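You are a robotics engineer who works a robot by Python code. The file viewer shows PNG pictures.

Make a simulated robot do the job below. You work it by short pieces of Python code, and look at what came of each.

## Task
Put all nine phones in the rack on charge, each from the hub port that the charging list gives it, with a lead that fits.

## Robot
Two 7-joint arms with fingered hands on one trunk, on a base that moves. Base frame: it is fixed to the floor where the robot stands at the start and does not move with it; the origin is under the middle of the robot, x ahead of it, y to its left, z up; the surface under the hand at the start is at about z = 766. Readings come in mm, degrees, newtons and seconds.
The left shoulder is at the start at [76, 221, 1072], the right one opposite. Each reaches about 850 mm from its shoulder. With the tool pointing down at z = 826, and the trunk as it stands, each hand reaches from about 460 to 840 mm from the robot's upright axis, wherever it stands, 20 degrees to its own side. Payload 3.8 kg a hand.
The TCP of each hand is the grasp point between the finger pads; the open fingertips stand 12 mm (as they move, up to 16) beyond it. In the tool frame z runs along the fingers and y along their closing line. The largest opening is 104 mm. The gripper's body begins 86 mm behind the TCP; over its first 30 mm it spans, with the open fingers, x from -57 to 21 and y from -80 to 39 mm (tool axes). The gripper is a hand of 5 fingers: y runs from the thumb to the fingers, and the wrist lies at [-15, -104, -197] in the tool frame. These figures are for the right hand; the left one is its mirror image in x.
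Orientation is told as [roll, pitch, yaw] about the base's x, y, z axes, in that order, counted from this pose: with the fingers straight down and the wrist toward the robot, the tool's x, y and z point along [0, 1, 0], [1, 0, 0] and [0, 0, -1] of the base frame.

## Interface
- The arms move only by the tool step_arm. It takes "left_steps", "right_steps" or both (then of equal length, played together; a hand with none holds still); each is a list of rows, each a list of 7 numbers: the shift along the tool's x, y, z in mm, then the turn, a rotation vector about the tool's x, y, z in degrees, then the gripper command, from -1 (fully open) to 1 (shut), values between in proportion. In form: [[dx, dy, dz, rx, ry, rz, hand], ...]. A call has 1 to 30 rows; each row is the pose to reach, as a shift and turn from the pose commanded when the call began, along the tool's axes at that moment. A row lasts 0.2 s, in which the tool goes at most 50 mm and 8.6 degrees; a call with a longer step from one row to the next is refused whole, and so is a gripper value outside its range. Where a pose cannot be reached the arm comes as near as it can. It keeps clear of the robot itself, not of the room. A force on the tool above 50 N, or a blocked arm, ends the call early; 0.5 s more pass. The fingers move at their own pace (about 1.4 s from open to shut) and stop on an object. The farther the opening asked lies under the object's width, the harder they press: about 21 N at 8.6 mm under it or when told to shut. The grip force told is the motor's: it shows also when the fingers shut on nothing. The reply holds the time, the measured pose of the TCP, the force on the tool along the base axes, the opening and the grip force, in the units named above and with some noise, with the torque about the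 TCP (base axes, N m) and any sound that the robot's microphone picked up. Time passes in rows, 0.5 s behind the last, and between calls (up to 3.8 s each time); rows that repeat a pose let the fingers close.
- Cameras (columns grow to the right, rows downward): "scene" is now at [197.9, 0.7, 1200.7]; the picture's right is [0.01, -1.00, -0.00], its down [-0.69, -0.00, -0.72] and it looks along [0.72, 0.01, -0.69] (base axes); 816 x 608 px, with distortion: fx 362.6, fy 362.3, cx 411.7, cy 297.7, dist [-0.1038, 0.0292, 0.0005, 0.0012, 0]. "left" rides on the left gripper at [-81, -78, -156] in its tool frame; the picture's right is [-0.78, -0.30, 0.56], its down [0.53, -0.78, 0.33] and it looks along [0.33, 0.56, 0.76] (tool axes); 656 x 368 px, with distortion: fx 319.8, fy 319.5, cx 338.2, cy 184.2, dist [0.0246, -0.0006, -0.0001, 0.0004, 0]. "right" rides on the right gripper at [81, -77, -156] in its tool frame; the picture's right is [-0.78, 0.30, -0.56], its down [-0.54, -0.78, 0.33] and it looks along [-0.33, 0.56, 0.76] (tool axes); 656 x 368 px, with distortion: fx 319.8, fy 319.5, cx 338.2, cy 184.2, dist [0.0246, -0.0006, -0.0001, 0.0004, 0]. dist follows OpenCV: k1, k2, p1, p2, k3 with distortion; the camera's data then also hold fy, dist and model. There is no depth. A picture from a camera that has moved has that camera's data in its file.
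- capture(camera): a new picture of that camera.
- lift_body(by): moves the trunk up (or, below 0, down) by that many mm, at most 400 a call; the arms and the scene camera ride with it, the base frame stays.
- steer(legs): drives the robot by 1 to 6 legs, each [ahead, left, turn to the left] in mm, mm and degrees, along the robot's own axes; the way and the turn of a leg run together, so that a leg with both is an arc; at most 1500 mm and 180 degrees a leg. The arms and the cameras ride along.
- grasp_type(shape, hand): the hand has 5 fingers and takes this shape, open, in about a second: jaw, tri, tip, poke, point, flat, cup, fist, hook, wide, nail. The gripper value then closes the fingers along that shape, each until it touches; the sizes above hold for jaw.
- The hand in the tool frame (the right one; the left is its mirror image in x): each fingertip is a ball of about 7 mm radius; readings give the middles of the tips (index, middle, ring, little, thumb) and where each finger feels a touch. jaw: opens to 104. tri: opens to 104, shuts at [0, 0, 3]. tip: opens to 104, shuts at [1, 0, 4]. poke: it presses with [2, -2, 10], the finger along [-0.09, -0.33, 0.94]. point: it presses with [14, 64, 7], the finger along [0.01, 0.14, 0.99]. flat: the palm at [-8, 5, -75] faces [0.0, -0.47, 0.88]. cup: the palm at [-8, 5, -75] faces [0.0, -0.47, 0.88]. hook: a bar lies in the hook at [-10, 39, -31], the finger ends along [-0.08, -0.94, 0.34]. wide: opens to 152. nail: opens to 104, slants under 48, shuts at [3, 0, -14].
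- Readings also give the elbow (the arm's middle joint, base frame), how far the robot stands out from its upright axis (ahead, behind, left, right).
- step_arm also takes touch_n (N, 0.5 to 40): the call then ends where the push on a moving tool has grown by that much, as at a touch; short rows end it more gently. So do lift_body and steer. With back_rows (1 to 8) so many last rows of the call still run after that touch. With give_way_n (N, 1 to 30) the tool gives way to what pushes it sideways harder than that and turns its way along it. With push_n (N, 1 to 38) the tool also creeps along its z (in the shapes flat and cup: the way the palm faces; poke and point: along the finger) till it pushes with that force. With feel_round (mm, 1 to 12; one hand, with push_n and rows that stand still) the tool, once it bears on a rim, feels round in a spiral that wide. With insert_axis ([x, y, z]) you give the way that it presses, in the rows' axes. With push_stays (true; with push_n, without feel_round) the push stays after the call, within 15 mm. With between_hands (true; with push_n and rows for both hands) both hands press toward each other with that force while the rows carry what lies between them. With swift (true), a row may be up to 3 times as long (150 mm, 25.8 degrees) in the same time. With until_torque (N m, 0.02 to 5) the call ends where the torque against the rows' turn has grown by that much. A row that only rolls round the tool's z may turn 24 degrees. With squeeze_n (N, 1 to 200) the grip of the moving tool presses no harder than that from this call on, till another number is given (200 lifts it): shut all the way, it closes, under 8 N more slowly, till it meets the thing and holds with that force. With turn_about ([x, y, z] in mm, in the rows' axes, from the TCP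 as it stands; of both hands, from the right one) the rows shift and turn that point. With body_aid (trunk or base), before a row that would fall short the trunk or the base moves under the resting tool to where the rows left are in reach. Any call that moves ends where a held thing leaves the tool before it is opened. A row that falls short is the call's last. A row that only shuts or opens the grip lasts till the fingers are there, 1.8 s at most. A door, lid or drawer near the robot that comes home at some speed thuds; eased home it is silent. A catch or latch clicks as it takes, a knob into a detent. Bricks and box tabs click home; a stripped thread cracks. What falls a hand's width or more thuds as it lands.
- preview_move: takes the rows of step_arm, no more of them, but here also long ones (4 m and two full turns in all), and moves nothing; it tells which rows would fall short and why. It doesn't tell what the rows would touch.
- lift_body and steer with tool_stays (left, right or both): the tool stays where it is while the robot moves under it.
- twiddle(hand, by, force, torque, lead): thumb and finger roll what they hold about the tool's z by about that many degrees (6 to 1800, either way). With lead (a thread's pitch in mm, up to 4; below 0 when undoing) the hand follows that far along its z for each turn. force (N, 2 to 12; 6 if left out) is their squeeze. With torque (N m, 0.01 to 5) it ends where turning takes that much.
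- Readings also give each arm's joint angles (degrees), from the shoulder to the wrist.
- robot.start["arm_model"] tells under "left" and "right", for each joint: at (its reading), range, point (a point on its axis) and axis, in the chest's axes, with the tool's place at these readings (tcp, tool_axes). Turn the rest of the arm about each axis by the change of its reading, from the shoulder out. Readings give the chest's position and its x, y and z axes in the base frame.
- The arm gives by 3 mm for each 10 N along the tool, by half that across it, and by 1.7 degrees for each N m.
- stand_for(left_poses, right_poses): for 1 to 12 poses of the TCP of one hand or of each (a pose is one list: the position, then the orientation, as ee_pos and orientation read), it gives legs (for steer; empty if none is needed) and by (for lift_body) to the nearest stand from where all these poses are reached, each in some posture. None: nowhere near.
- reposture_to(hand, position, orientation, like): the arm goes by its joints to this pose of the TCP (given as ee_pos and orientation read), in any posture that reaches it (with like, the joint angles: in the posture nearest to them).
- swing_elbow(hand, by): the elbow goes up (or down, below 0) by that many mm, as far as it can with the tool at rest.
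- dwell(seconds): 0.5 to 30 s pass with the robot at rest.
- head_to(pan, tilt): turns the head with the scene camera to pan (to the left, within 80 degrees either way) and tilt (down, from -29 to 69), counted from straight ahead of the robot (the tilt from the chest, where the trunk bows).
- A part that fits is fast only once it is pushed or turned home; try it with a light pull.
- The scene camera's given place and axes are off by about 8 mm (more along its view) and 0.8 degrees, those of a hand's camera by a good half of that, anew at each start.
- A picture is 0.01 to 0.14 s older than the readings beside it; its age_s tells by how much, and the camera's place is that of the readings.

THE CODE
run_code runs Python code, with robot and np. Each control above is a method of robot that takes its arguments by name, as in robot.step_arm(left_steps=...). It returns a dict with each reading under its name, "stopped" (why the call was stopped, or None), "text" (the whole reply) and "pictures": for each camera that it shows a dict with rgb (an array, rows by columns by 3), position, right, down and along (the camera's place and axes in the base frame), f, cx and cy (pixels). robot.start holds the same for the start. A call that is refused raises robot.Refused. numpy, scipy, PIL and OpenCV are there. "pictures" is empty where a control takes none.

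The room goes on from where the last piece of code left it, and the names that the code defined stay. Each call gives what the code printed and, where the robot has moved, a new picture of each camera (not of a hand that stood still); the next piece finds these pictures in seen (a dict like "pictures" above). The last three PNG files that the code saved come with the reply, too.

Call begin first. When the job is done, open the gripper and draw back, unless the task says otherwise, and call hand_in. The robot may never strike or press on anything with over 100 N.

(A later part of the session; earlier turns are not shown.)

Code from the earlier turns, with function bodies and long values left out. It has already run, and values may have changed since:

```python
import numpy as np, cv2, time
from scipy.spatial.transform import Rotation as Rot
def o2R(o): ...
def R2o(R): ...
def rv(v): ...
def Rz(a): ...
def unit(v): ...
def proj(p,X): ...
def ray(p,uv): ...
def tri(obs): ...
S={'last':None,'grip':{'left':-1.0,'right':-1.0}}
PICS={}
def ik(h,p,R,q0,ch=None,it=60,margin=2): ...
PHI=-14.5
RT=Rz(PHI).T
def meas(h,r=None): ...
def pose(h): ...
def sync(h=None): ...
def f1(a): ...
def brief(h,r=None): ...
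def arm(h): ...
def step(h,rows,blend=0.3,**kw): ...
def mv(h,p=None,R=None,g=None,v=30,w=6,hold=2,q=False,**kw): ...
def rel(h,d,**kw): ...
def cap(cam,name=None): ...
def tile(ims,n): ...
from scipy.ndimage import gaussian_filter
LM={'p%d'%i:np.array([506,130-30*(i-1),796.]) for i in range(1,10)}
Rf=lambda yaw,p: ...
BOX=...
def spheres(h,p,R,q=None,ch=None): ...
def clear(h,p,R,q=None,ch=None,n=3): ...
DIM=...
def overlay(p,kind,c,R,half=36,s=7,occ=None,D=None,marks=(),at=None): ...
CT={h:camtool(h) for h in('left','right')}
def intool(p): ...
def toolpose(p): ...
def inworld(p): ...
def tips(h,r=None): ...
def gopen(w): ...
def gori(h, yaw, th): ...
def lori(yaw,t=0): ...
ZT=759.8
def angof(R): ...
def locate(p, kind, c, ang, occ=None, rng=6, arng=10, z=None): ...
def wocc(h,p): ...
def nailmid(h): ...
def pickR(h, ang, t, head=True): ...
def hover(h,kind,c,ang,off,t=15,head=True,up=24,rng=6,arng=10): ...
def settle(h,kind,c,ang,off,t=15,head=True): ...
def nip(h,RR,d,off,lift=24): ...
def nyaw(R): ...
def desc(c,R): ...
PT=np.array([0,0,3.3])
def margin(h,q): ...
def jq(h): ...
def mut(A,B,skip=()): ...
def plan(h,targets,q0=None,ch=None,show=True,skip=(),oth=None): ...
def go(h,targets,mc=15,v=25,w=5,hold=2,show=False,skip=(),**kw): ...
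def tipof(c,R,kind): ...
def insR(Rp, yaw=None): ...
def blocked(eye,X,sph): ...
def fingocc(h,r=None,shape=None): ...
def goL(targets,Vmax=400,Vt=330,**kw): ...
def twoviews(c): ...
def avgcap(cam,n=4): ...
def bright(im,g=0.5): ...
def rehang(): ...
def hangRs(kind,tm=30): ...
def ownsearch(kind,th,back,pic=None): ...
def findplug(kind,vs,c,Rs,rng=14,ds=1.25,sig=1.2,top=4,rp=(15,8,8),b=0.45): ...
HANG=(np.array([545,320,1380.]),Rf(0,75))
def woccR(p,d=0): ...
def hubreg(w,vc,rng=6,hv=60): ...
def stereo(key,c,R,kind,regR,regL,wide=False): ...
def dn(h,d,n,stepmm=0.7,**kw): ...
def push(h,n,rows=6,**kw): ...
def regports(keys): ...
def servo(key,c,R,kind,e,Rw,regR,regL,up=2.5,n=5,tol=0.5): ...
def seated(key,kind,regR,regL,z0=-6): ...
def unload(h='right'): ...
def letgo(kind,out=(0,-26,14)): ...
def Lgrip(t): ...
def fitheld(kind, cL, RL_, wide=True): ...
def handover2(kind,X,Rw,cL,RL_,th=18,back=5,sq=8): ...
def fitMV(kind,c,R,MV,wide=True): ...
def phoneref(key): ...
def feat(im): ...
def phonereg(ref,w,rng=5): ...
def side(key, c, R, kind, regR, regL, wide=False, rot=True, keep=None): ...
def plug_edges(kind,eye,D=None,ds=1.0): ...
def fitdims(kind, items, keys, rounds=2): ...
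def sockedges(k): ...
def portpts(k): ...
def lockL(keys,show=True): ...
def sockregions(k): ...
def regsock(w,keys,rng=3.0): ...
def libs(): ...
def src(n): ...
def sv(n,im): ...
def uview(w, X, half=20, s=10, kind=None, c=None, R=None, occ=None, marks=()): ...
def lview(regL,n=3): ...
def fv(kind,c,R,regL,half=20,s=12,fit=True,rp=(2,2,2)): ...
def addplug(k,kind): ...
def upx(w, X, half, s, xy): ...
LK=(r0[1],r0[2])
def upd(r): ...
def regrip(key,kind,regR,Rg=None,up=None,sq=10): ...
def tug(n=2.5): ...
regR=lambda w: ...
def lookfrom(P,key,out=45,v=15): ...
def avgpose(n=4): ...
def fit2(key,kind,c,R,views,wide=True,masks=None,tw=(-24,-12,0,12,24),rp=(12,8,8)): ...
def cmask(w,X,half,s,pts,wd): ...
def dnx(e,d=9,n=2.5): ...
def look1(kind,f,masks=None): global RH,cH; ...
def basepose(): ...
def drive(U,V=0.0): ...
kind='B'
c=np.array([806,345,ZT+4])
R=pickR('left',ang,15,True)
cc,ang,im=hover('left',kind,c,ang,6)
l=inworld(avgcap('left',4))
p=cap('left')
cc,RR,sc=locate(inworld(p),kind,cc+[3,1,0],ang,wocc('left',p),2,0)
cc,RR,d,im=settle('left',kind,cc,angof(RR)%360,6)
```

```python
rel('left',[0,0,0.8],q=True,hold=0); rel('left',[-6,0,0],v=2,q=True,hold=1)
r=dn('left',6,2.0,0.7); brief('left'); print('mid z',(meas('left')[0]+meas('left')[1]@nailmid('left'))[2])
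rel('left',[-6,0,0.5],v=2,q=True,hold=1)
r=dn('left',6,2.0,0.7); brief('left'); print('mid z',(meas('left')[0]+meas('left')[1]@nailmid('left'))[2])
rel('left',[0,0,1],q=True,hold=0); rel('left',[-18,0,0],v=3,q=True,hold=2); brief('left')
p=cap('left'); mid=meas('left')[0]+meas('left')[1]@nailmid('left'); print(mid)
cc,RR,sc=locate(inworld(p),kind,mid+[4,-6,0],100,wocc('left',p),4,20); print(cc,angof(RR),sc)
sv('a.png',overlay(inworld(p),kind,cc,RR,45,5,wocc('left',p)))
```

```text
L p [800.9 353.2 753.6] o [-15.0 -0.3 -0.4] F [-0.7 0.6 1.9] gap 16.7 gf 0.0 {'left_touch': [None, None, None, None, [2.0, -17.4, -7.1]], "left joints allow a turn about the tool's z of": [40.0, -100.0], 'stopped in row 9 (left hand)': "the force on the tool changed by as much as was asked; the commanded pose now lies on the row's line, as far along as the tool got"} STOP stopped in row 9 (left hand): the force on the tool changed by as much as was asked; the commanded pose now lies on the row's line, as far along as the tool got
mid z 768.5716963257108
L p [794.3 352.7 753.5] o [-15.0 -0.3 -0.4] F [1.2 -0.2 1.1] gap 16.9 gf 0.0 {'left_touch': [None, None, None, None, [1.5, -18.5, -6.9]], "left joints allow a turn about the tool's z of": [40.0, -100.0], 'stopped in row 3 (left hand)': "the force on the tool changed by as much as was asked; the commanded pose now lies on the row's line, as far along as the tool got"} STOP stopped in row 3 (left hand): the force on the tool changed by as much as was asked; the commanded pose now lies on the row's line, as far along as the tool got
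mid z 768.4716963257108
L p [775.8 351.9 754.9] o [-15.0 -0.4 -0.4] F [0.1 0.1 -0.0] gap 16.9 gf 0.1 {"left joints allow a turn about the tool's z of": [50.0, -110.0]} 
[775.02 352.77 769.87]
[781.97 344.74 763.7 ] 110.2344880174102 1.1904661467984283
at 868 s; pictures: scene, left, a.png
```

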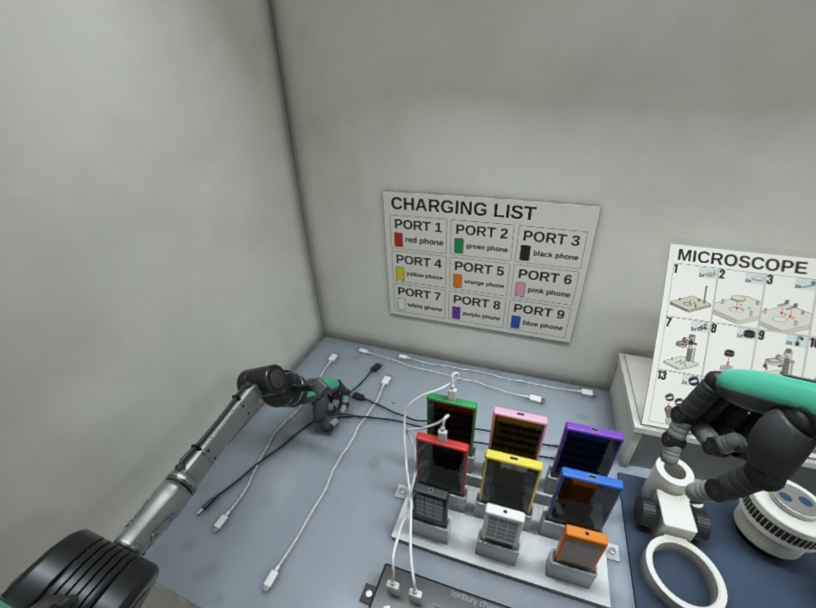

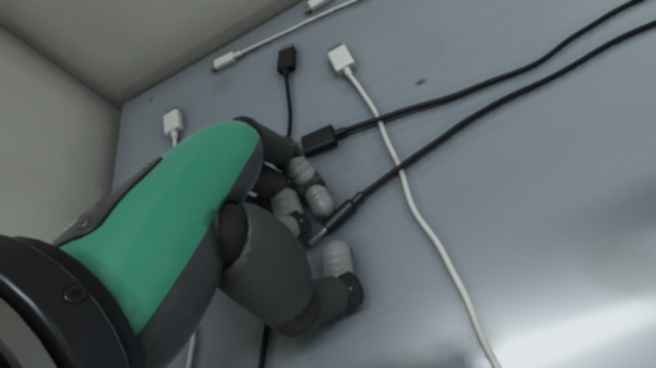

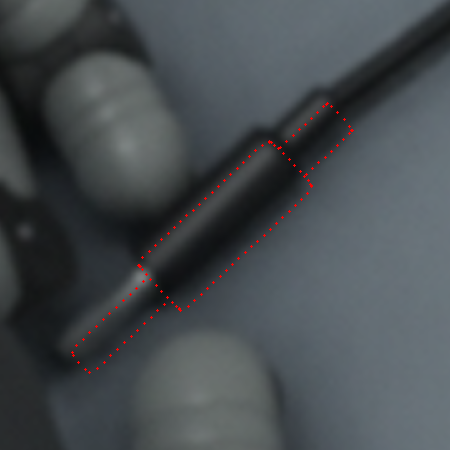

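```python
def dehigh(w,k=5):
    q=dict(w); q['rgb']=cv2.morphologyEx(cv2.GaussianBlur(w['rgb'],(0,0),0.6),cv2.MORPH_OPEN,cv2.getStructuringElement(cv2.MORPH_ELLIPSE,(k,k))); 
    for kk in list(q):
        if kk not in w or kk.startswith('_'): q.pop(kk)
    return q
src('escore'); src('scoremap'); src('grads'); print(list(inworld(p).keys()))
```

```text
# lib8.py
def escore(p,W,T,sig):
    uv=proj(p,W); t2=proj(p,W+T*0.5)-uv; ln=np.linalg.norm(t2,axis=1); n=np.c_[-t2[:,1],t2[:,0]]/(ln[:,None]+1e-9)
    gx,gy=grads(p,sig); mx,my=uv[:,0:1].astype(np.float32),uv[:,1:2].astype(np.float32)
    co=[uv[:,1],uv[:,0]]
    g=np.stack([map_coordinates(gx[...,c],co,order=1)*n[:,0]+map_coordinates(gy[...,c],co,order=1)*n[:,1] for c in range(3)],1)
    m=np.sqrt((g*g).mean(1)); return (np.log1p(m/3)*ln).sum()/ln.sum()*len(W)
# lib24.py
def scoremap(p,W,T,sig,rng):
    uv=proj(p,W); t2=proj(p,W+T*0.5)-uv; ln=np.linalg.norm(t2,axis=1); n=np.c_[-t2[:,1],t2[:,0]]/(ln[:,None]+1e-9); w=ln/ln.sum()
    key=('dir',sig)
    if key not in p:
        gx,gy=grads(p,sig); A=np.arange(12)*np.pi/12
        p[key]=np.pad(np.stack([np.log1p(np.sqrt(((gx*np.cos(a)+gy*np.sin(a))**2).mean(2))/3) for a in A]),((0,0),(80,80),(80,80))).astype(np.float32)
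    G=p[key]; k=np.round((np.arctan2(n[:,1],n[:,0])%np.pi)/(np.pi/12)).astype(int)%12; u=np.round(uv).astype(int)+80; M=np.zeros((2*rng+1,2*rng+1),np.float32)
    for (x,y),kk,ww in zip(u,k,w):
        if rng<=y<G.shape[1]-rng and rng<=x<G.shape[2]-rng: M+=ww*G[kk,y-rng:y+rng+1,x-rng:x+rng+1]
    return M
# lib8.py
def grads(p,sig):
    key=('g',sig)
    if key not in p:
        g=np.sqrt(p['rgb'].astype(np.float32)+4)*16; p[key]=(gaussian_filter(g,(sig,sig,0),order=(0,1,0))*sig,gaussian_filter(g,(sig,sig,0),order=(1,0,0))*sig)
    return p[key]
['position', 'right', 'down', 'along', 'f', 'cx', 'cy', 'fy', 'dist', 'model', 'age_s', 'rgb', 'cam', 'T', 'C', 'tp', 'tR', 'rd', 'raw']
at 868 s; pictures: none, as the robot has not moved
```

```python
open('lib39.py','w').write('''
def grads(p,sig):
    k=S.get('deh',0); key=('g',sig,k)
    if key not in p:
        im=p['rgb']
        if k: im=cv2.morphologyEx(cv2.GaussianBlur(im,(0,0),0.5),cv2.MORPH_OPEN,cv2.getStructuringElement(cv2.MORPH_ELLIPSE,(k,k)))
        g=np.sqrt(im.astype(np.float32)+4)*16; p[key]=(gaussian_filter(g,(sig,sig,0),order=(0,1,0))*sig,gaussian_filter(g,(sig,sig,0),order=(1,0,0))*sig)
    return p[key]
''')
exec(open('lib39.py').read())
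S['deh']=5
p=avgcap('left',3); w=inworld(p); cc,RR,sc=locate(w,kind,cc+[2,1,0],112,wocc('left',p),2,0); print(cc,angof(RR),sc)
i0=overlay(w,kind,cc,RR,45,5,wocc('left',p))
rel('left',[2,0,8],v=6,q=True,hold=0)
cc,RR,d,im=settle('left',kind,cc,angof(RR)%360,6)
sv('a.png',tile([i0,im],2))
```

```text
[784.79 345.49 763.7 ] 111.73165210137388 0.9767129310876095
touch [None, None, None, None, [2.5, -17.3, -7.2]] mid [782.8 350.5 768.8] mid in plug [6.4 1.7 4.6] ang 108.2 sc 1.13
at 873 s; pictures: scene, left, a.png
```

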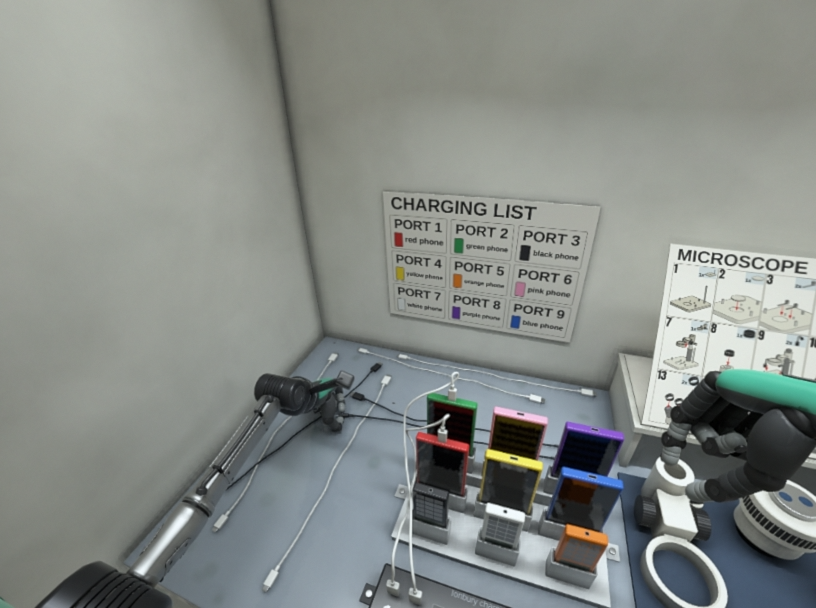

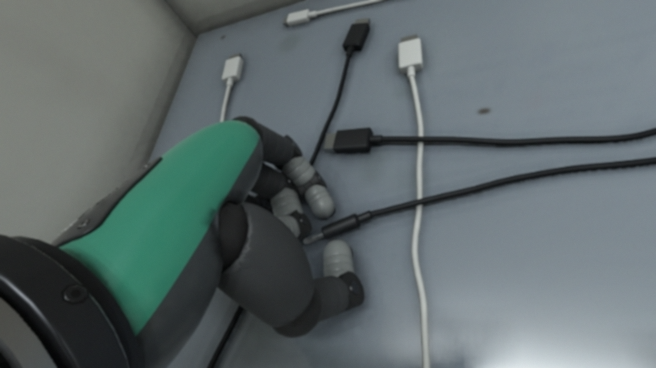

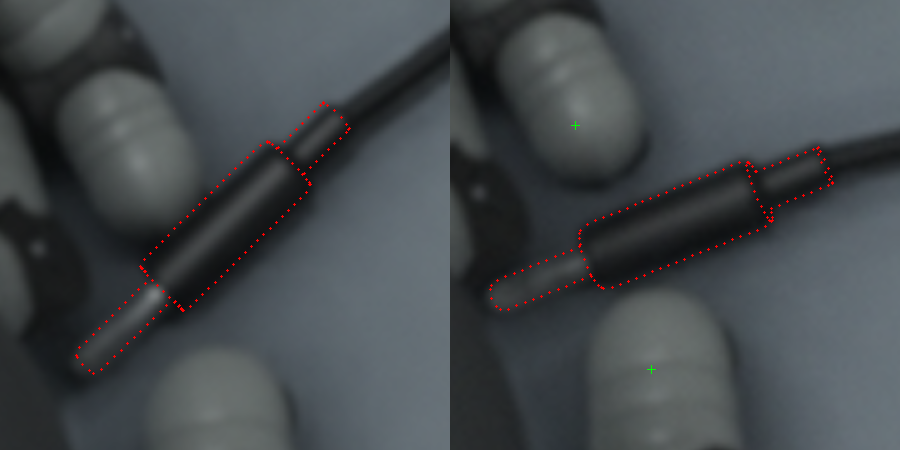

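```python
r=nip('left',RR,d,6); print(S['last']['left_fingertips'])
l=avgcap('left',3); l['rgb']=bright(l['rgb'],0.7); v=intool(l)
X,R2,sc,cs,e=findplug('B',[(v,fingocc('left',l['rd']))],np.array([-9,-1,-9.]),[Lgrip(15)],rng=3,ds=0.7,top=1); print(X,R2[:,0],sc)
sv('a.png',overlay(v,'B',X,R2,45,6,fingocc('left',l['rd'])))
```

```text
L p [784.5 349.9 775.4] o [-15.1 -0.1 21.8] F [-0.3 -0.6 -0.1] gap 2.6 gf 9.1 {'left_touch': [[-5.3, 1.8, -9.6], None, None, None, [-6.8, -5.2, -11.0]], "left joints allow a turn about the tool's z of": [80.0, -100.0]} 
[[-5.4, 6.8, -13.1], [8.3, -1.9, -58.1], [25.4, -3.8, -64.8], [37.1, -5.1, -69.6], [-3.7, -10.0, -15.3]]
[-11.39  -2.68 -12.25] [ 0.95  0.01 -0.3 ] 1.0224347669354281
at 881 s; pictures: scene, left, a.png
```

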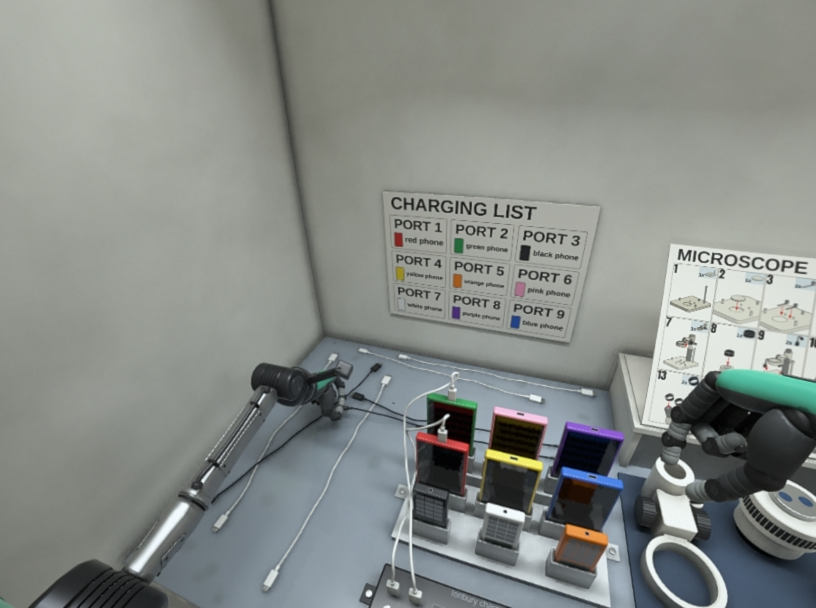

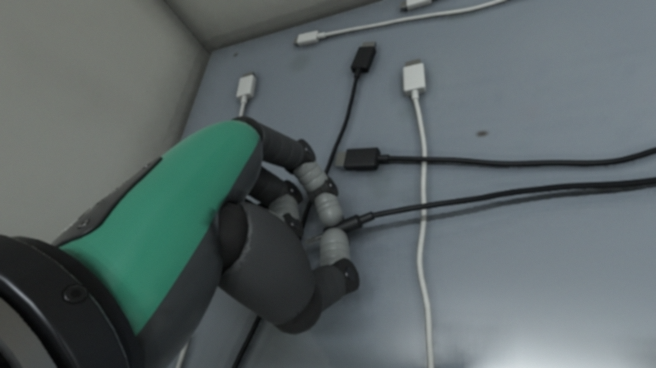

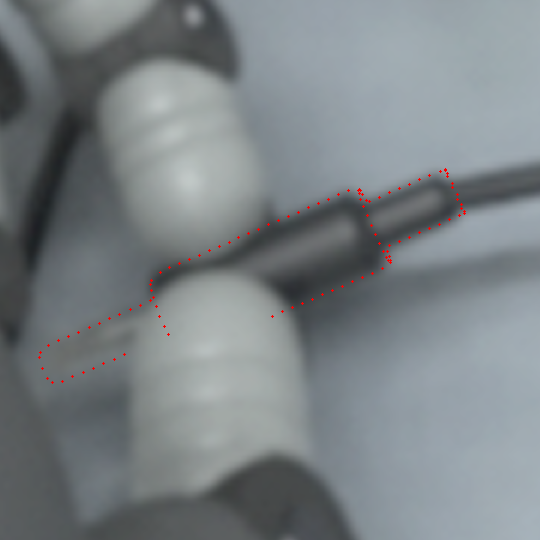

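```python
goL([([805,355,900],Rf(10,15)),([820,360,1050],Rf(5,30))],v=18,w=4); s1=cap('scene')
goL([([825,360,1180],Rf(0,50)),([825,360,1290],Rf(0,60))],v=12,w=4); brief('left')
sv('a.png',s1['rgb'])
```

```text
L p [826.8 358.3 1288.7] o [0.4 -59.9 -0.2] F [0.1 0.0 -0.1] gap 2.4 gf 9.5 {'left_touch': [[-4.5, 2.3, -9.4], None, None, None, [-5.0, -5.9, -11.4]], "left joints allow a turn about the tool's z of": [190.0, -220.0]}
at 893 s; pictures: scene, left, a.png
```

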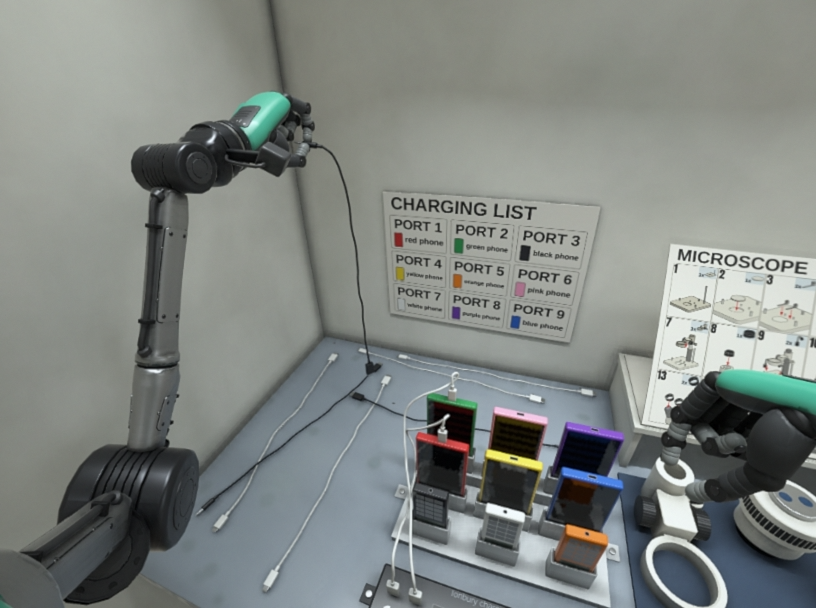

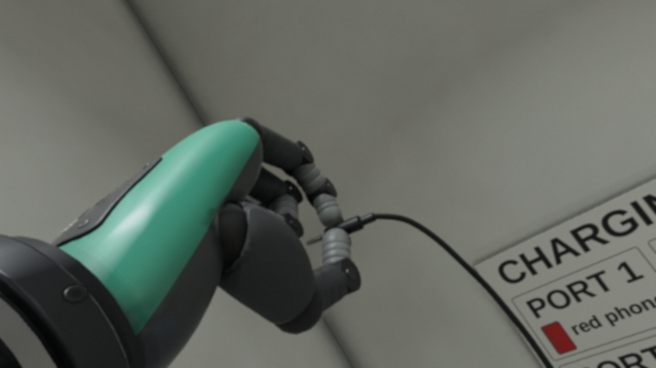

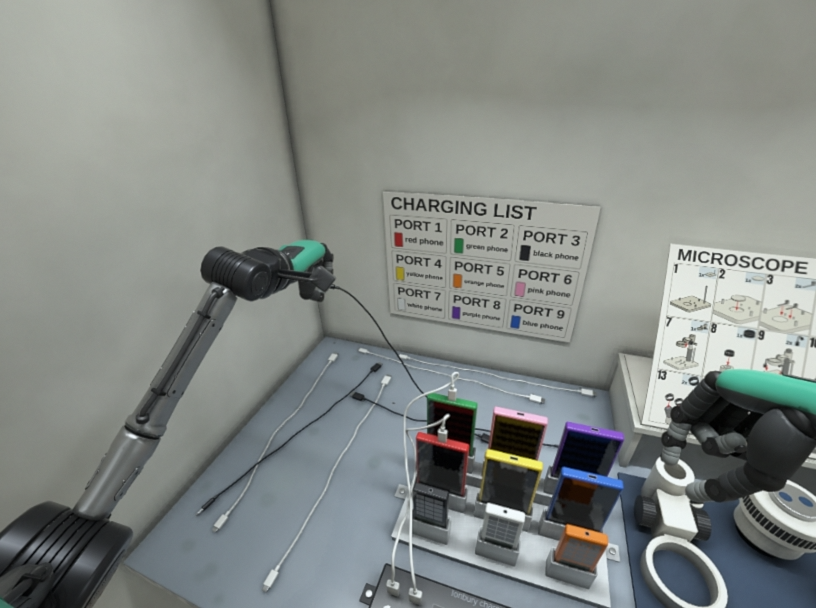

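```python
drive(100)
goL([([650,335,1340],Rf(0,70)),HANG],v=12,w=3)
mv('right',g=0.3,hold=2,q=True,squeeze_n=200)
go('right',([480,80,1030],gori('right',15,-25)),v=25)
c0=np.array([556,262,975.])
v1,v2=twoviews(c0); sc_=cap('scene')
sv('a.png',tile([uview(v1,c0,50,5),uview(v2,c0,50,5),uview(sc_,c0,50,5)],3))
```

```text
base [99.2 2.0] -0.3
at 913 s; pictures: scene, right, left, a.png
```

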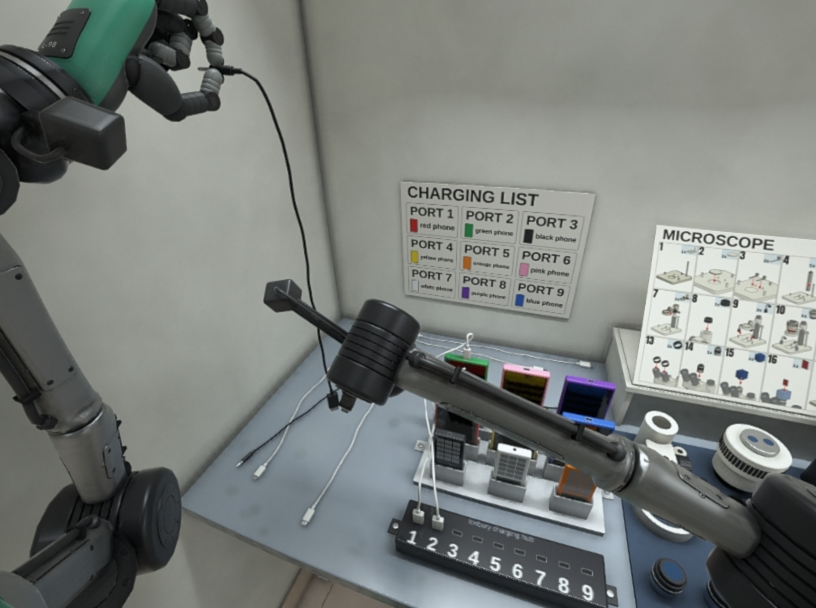

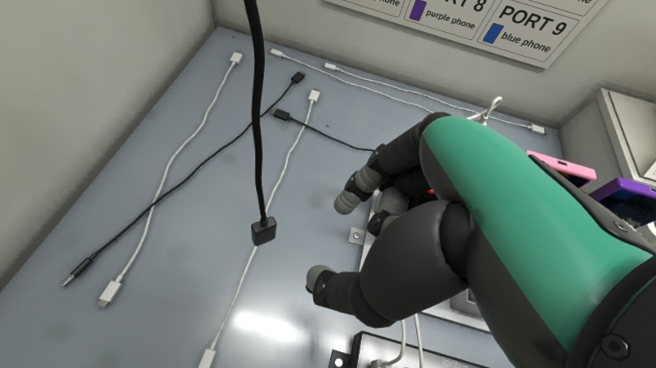

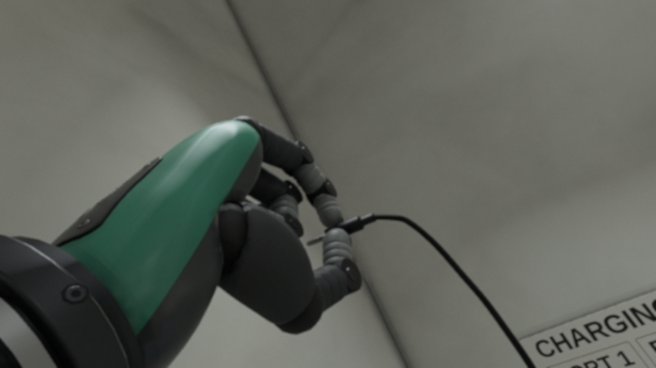

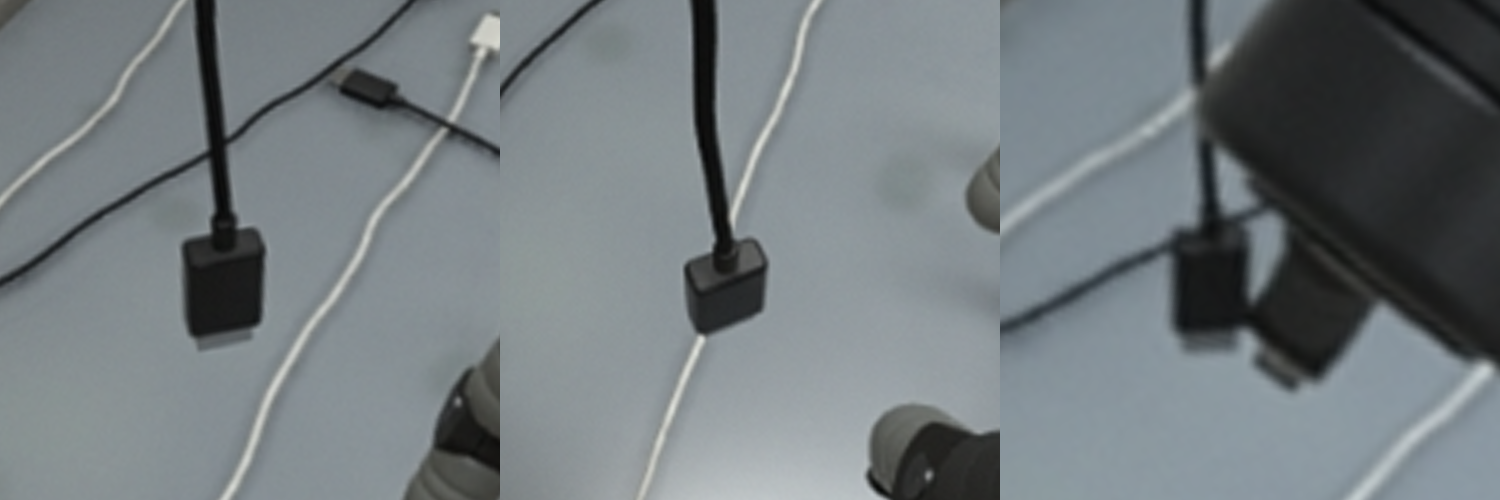

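```python
S['deh']=0
c1,e=tri([(v1,upx(v1,c0,50,5,(224,285))),(v2,upx(v2,c0,50,5,(727,287))),(sc_,upx(sc_,c0,50,5,(1211,282)))]); print(c1,e)
cA,RA,sc,cs,e=findplug('A',[(v1,None),(v2,None)],c1,hangRs('A',20),rng=6,ds=1.5)
print(desc(cA,RA),sc,e)
i0=tile([uview(v,cA,20,9,'A',c,RA) for v,c in zip((v1,v2),cs)],2)
sv('a.png',i0)
```

```text
[547.96 264.53 971.3 ] [0.9097485537972979, 0.7173348222818998, 0.7621908850375954]
c [548.6 264.5 971.4] axis [ 0.01  0.04 -1.  ] normal yaw 40.9 1.8420423464480467 [0.2062715264289658, 0.23483919573042217]
at 913 s; pictures: a.png
```

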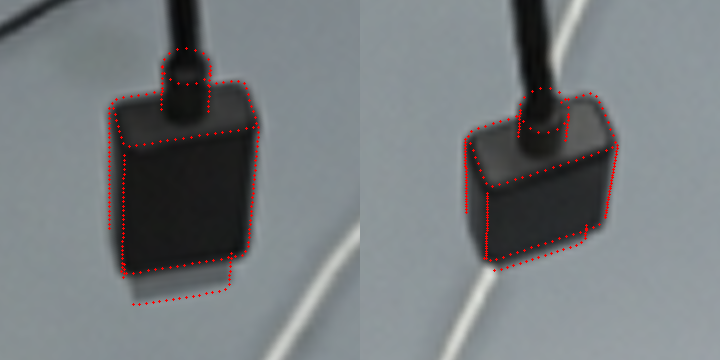

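```python
open('lib40.py','w').write('''
def takehang(kind,cA,RA,th=15,back=5.5,sq=5,yaw=None):
    a=RA[:,0]; up=Rot.align_vectors([a],[[0,0,-1.]])[0].as_matrix(); y=nyaw(up.T@RA) if kind!='B' else yaw; gp=cA-a*back
    if y<-60: y+=180
    for yc in np.linspace(y,5,9):
        Rg=up@gori('right',yc,-th); ok,w,q=plan('right',[(gp-Rg@PT-Rg@[28,0,10],Rg),(gp-Rg@PT,Rg)],show=False)
        if ok and w>=10 and q[3]>28: break
    if abs(y-yc)>22: raise RuntimeError('yaw %.0f out of reach, best %.0f'%(y,yc))
    def seeit(c):
        p=avgcap('right',2); v=inworld(p); X,R,sc,_,_=findplug(kind,[(v,wocc('right',p))],c,[RA],rng=4,top=1,rp=(8,4,4)); u=unit(X-v['position'])
        return X+u*(cA[2]-X[2])/u[2],R,toolpose(p)
    go('right',(gp-Rg@PT-Rg@[45,0,14],Rg),mc=8,v=12,hold=0); go('right',(gp-Rg@PT-Rg@[26,0,8],Rg),mc=8,v=8,hold=4)
    X,R,(tp,tR)=seeit(cA); print('moved',f1(X-cA)); gp=X-R[:,0]*back
    go('right',(gp-Rg@PT,Rg),mc=8,v=6,hold=4)
    X,R,(tp,tR)=seeit(X); e=(X-R[:,0]*back)-(tp+tR@PT); print('off',f1(tR.T@e),'yaw mismatch %.0f'%(y-yc))
    if np.linalg.norm(e)>1.0: rel('right',e,q=True,v=5,hold=3)
    step('right',[[0,0,0,0,0,0,1]]*6,squeeze_n=sq); brief('right')
    return ownsearch(kind,th,back)
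''')
exec(open('lib40.py').read())
cH,RH,im=takehang('A',cA,RA,th=13)
sv('a.png',im); arm('right')
```

```text
moved [-0.8 0.8 0.0]
off [1.2 -0.8 -0.1] yaw mismatch 0
R p [546.6 265.6 978.8] o [14.2 -2.0 41.0] F [0.1 -0.0 0.1] gap 2.0 gf 4.3 {'right_touch': [[1.6, 1.2, 4.6], None, None, None, [1.4, -7.3, 3.5]], "right joints allow a turn about the tool's z of": [60.0, -70.0]} 
c [-1.9 -3.8 9.0] tip [-5.8 -4.2 28.5] theta 11.4 lean -1.2 twist -13.6 sc 1.53 tips [2.3 4.9 5.2] [0.4 -12.5 3.4] gf 4.3
   right q [84.8, -3.8, -84.8, 77.5, 61.3, -55.6, 48.7] elbow [420.3 -174.8 1149.3] chest [95.6 0.9 1201.5]
at 923 s; pictures: scene, right, a.png
```

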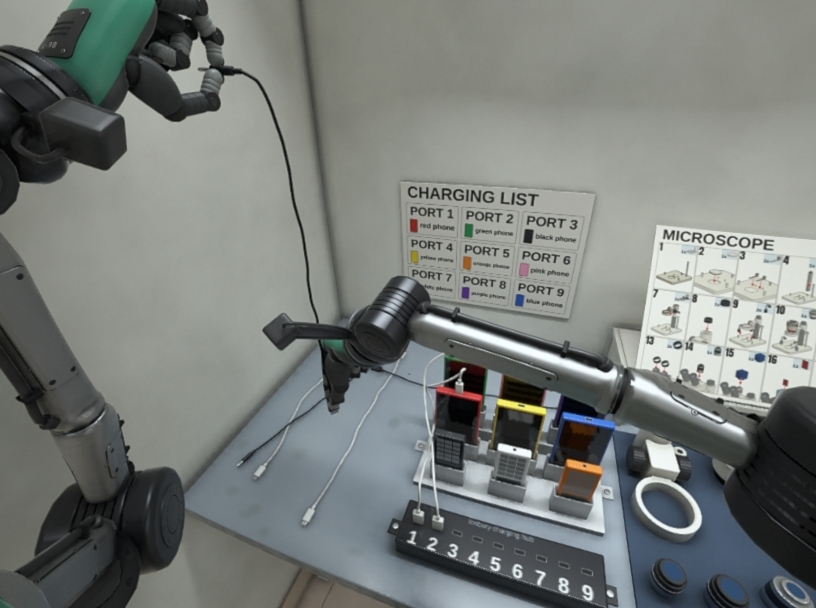

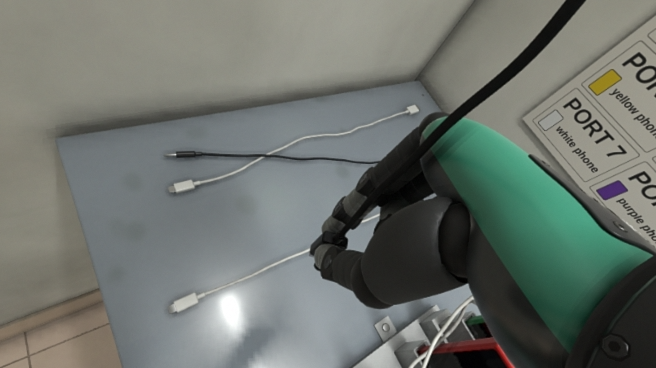

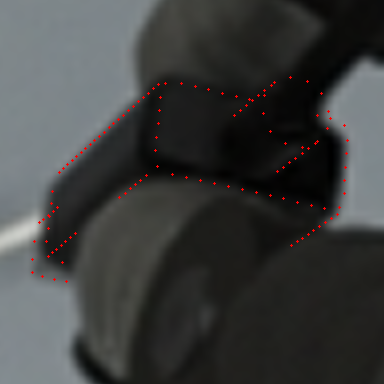

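```python
open('lib41.py','w').write('''
def chain(P,r=4,ds=8):
    P=np.array(P,float); return np.vstack([np.c_[np.linspace(a,b,max(2,int(np.linalg.norm(b-a)/ds))),np.full(max(2,int(np.linalg.norm(b-a)/ds)),r)] for a,b in zip(P[:-1],P[1:])])
def leadgap(sp):
    if not LEADS: return (999,'','')
    return mut(sp,{k:chain(v) for k,v in LEADS.items()})
def plugspheres():
    return np.vstack([chain([(lo+hi)/2*[1,1,0]+[0,0,lo[2]+4],(lo+hi)/2*[1,1,0]+[0,0,hi[2]-10]],7.5,5) for k,(lo,hi) in BOX.items() if k.startswith('pl_')])
def boxblocked(eye,X,skip=()):
    P=X+(eye-X)*np.linspace(0.06,1,60)[:,None]
    return any(((P>np.array(lo))&(P<np.array(hi))).all(1).any() for k,(lo,hi) in BOX.items() if k not in skip)
def findlook(X,az,el,dist=(150,230),n=6000,seed=0,tmax=25,mc=30,ml=12,Rpose=None,ref=None,amax=80,up=10,uvr=((430,590),(70,300))):
    rng=np.random.default_rng(seed); fk_=intool(PICS['l3']); res=[]; t0=time.time(); q0=jq('left')
    B=spheres('right',*(Rpose or (*pose('right'),jq('right')))); Ball=np.vstack(list(B.values())); pL,RL=ref or pose('left'); LS={k:chain(v) for k,v in LEADS.items()}
    if ref is not None: q0=ik('left',pL,RL,q0)[0]
    for i in range(n):
        if time.time()-t0>tmax: break
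        a,e_,d=np.radians(rng.uniform(*az)),np.radians(rng.uniform(*el)),rng.uniform(*dist); u=np.array([np.cos(a)*np.cos(e_),np.sin(a)*np.cos(e_),np.sin(e_)]); eye=X+u*d
        uv=(rng.uniform(*uvr[0]),rng.uniform(*uvr[1])); rt=ray(fk_,uv)
        Ra=Rot.align_vectors([-u],[rt])[0].as_matrix()
        if blocked(eye,X,Ball)<2 or boxblocked(eye,X-[0,0,up-1]): continue
        for k in range(4):
            R=rv(u*rng.uniform(-180,180))@Ra; p=eye-R@CT['left'][0]; ang=np.degrees(Rot.from_matrix(RL.T@R).magnitude())
            if ang>amax or clear('left',p,R,n=1)[0][0]<mc: continue
            lg=mut(spheres('left',p,R),LS)[0] if LS else 99
            if lg<ml: continue
            q,e=ik('left',p,R,q0,it=20)
            if e>1 or margin('left',q)<6 or abs(q[5])<12 or q[5]>0 or q[1]<-12 or clear('left',p,R,q,n=1)[0][0]<mc: continue
            m=mut(spheres('left',p,R,q),B)
            if m[0]<25: continue
            res.append((ang*0.4+d*0.5+np.abs(q-q0).max()*0.3-min(lg,35)*0.5,p,R,q,np.round(uv),round(d),round(np.degrees(a)),round(np.degrees(e_)),m[0],lg))
    res.sort(key=lambda r:r[0])
    for r in res[:5]: print(round(r[0]),f1(r[1]),f1(R2o(r[2])),np.round(r[3]).astype(int),'uv',r[4],'d %d az %d el %d arm %d lead %d'%r[5:])
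    return res
''')
exec(open('lib41.py').read())
LEADS={'l1':[(508,126,828),(520,130,850),(560,135,850),(610,150,850),(650,170,880),(670,180,908),(667,140,945),(665,108,975)],
       'l2':[(508,96,828),(520,100,860),(580,130,890),(640,160,930),(700,175,975),(716,130,990),(718,100,1000)]}
step('right',[[0,0,0,0,0,0,1]]*3,squeeze_n=8)
key='p3'; T=LM[key]; print(T)
go('right',([540,215,1005],gori('right',20,-15)),v=15)
goL(([600,340,1290],Rf(0,65)),v=15,w=4)
go('right',([505,120,980],gori('right',5,-15)),v=15)
goL([([610,335,1180],Rf(0,55)),([600,310,1080],Rf(-15,50))],v=15,w=4)
cH,RH,im=ownsearch('A',13,5.5)
Ri=insR(RH); pr=T+[0,0,14]-Ri@tipof(cH,RH,'A')
go('right',[(pr+[0,-8,70],Ri),(pr,Ri)],v=12,hold=3,show=True)
res=findlook(T+[0,0,10],(122,145),(12,30),dist=(140,215),ref=LK)
sc_=cap('scene'); rr=inworld(cap('right')); ims=[]
for p_ in (sc_,rr):
    I=p_['rgb'].copy()
    for v in LEADS.values():
        for u in proj(p_,chain(v)[:,:3]): cv2.circle(I,(int(u[0]),int(u[1])),1,(255,0,0),-1)
    ims.append(I)
sv('a.png',tile([cv2.resize(ims[0][300:600,330:630],None,fx=2,fy=2),ims[1],im],3))
```

```text
[507.62  66.16 796.25]
c [-1.9 -5.5 8.4] tip [-6.5 -6.3 27.8] theta 13.4 lean -2.4 twist -11.2 sc 1.46 tips [2.7 3.7 3.9] [-0.4 -14.7 3.2] gf 8.3
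[512.6 57.0 909.0] q [ 80  23 -96 119  31 -89 115] e0/0 el [ 404 -307 1121] index-white:65 index-black:72 curl-white:77 
[512.6 65.0 839.0] q [  74   20 -102  112   23  -84  118] e0/0 el [ 397 -293 1091] thumb-pl_p2:31 index-rack:35 index-pl_p2:41 
81 [578.5 181.2 833.1] [21.6 -42.1 -35.3] [-18  12  -1 115  60 -15 -65] uv [590.  76.] d 158 az 144 el 21 arm 79 lead 16
87 [565.9 190.2 844.2] [15.0 -39.4 -36.8] [-18  17   3 119  65 -25 -61] uv [589. 100.] d 194 az 138 el 26 arm 89 lead 31
90 [576.3 189.1 820.5] [11.2 -44.0 -37.0] [-16  18   2 109  92 -24 -84] uv [578.  74.] d 185 az 134 el 18 arm 112 lead 25
92 [548.2 184.9 826.2] [14.5 -36.9 -36.7] [-21  16   2 119  62 -25 -60] uv [524.  92.] d 198 az 143 el 22 arm 92 lead 25
92 [555.5 193.6 840.4] [8.3 -35.9 -32.0] [-19  16   5 120  58 -31 -50] uv [574. 113.] d 207 az 138 el 30 arm 80 lead 35
at 938 s; pictures: scene, right, left, a.png
```

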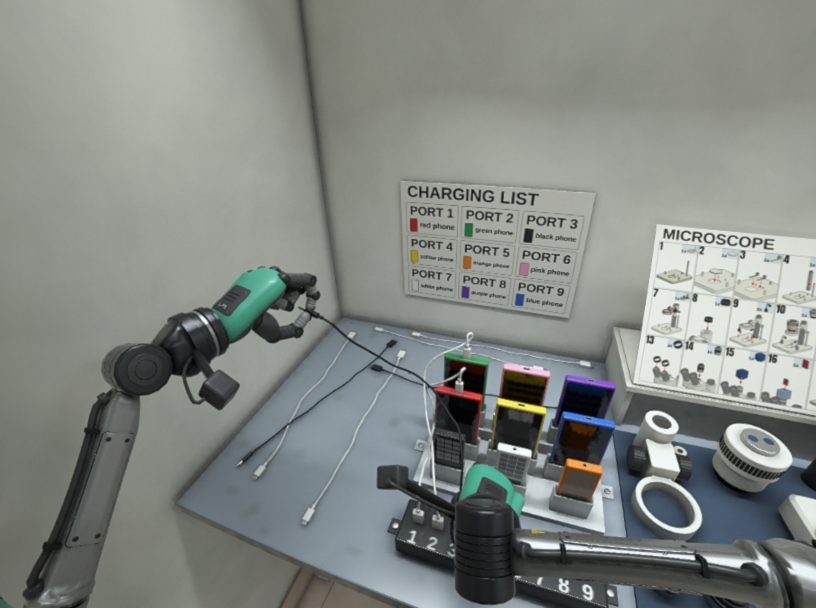

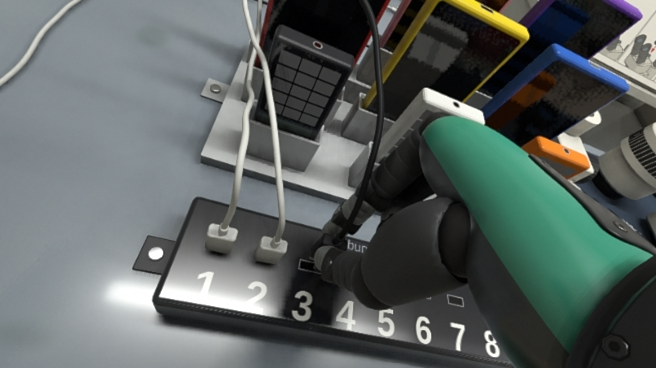

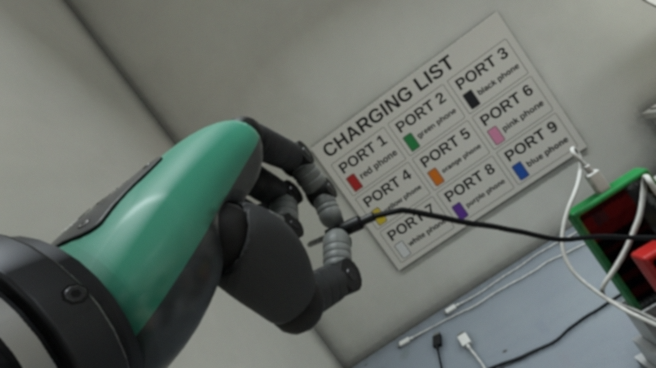

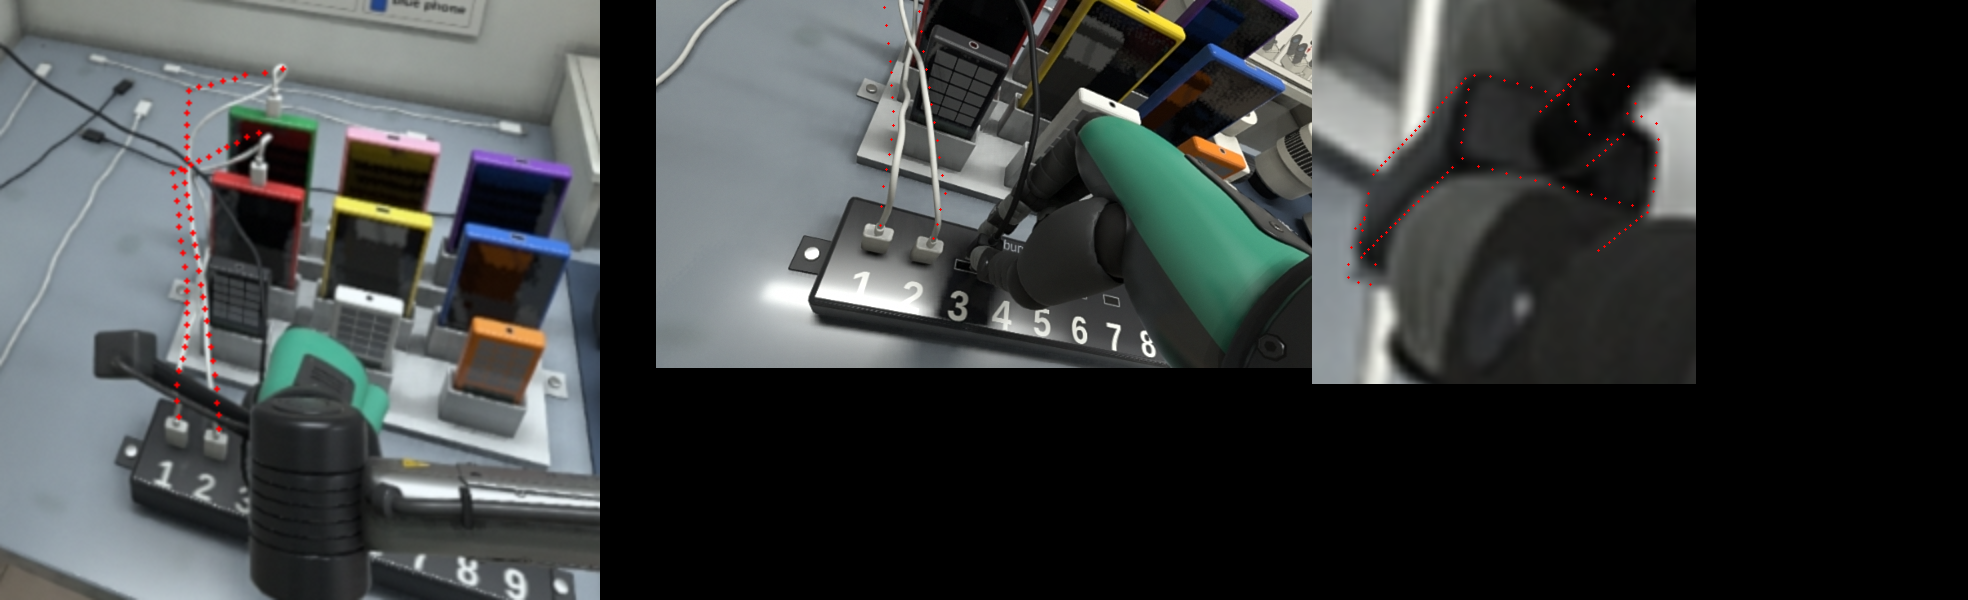

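```python
r0=res[1]; LK=(r0[1],r0[2])
goL([([610,280,960],Rf(-20,45)),(r0[1]+[10,40,30],r0[2]),LK],v=15,w=4,hold=4)
regR=lambda w:hubreg(w,T[1])
regL,iml=lockL(['p3','p4','p5'])
cH,RH,e,Rw,im=stereo(key,cH,RH,'A',regR,regL,wide=True)
sv('a.png',tile([im,iml],2))
```

```text
left lock [0.7 1.0 -0.4] 0.33
tip-socket [2.9 -2.4 11.0] tilt [0.1 0.1] yaw -0.9 | sc 1.19 [0.3 0.4] reg R [-0.9 0.8] 0.62 L [0.7 1.0] 0.33 | c [-4.1 -4.0 12.1]  theta 13.3 lean -2.4 twist -10.2
at 944 s; pictures: scene, left, a.png
```

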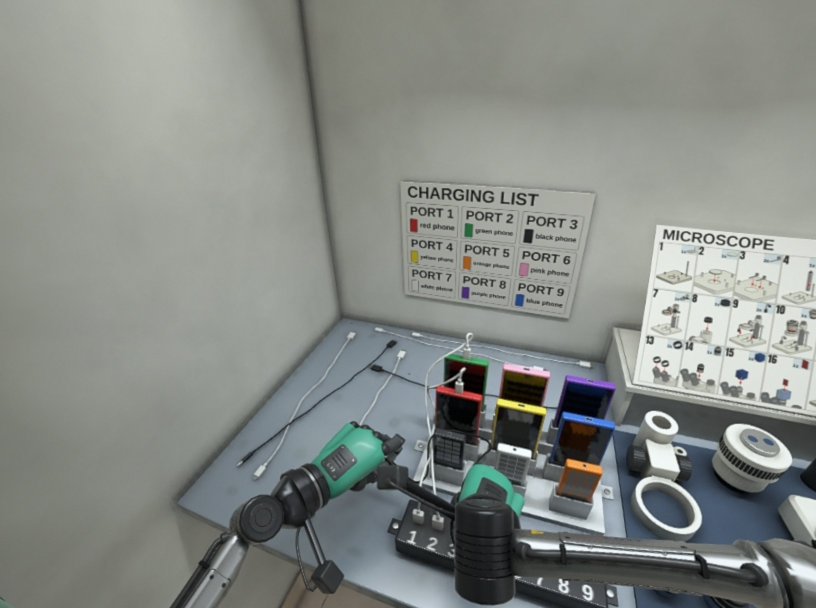

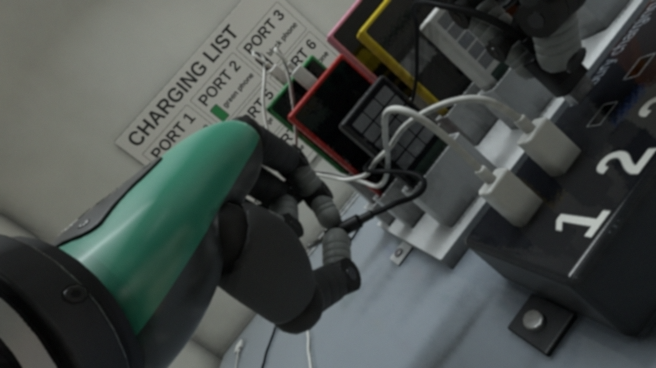

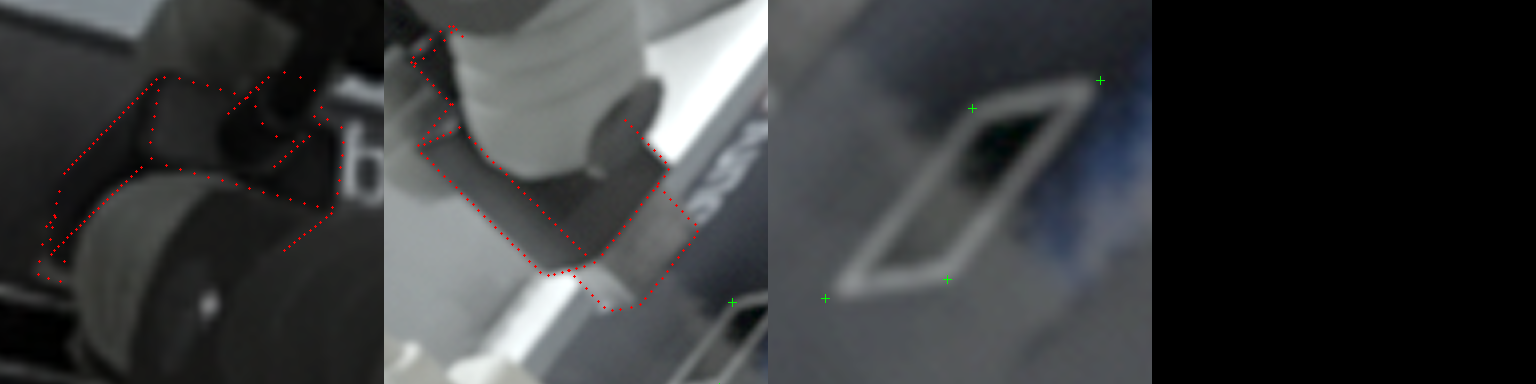

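```python
cH,RH,e,Rw,im=servo(key,cH,RH,'A',e,Rw,regR,regL,tol=0.6)
dnx(e*0.6); r=push('right',5,5); brief('right')
cH,RH,e,Rw,i2=stereo(key,cH,RH,'A',regR,regL)
w=lview(regL)
sv('a.png',tile([i2,uview(w,T+[0,0,6],16,12)],2))
```

```text
tip-socket [-1.7 1.2 5.1] tilt [-2.5 1.7] yaw 0.5 | sc 1.12 [0.0 0.1] reg R [-1.7 0.4] 0.61 L [0.8 1.3] 0.33 | c [-2.8 -5.6 10.1]  theta 12.3 lean -5.3 twist -11.5
tip-socket [-1.6 0.9 3.0] tilt [-1.9 1.3] yaw -0.1 | sc 1.11 [0.2 0.4] reg R [-1.2 0.9] 0.71 L [0.8 1.3] 0.33 | c [-2.8 -5.7 10.4]  theta 11.5 lean -7.5 twist -11.4
tip-socket [-1.2 1.1 3.2] tilt [-3.1 1.9] yaw 0.9 | sc 1.08 [0.0 0.0] reg R [-1.6 0.3] 0.73 L [0.8 1.4] 0.33 | c [-2.5 -6.3 9.9]  theta 11.2 lean -8.8 twist -12.3
tip-socket [-0.8 1.3 1.8] tilt [-4.5 3.0] yaw 1.8 | sc 1.05 [0.2 0.3] reg R [-1.4 0.7] 0.72 L [0.8 1.3] 0.33 | c [-1.5 -7.3 8.8]  theta 10.4 lean -10.3 twist -12.9
tip-socket [-1.6 1.0 3.6] tilt [-6.8 3.1] yaw 4.4 | sc 1.07 [0.4 0.6] reg R [-0.8 0.6] 0.72 L [0.8 1.3] 0.33 | c [-1.2 -7.5 8.9]  theta 10.8 lean -12.6 twist -15.3
R p [513.8 61.8 826.1] o [12.5 -5.3 -12.4] F [-0.5 -0.3 3.9] gap 0.4 gf 8.1 {'right_touch': [[1.1, -1.1, 3.7], None, None, None, [0.2, -8.9, 2.6]], "right joints allow a turn about the tool's z of": [80.0, -360.0]} 
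tip-socket [0.2 -0.0 -0.6] tilt [-7.8 6.0] yaw 4.3 | sc 1.11 [0.3 0.5] reg R [-1.6 0.0] 0.74 L [0.5 1.2] 0.33 | c [-1.9 -6.9 10.6]  theta 8.1 lean -14.3 twist -14.4
at 952 s; pictures: scene, right, a.png
```

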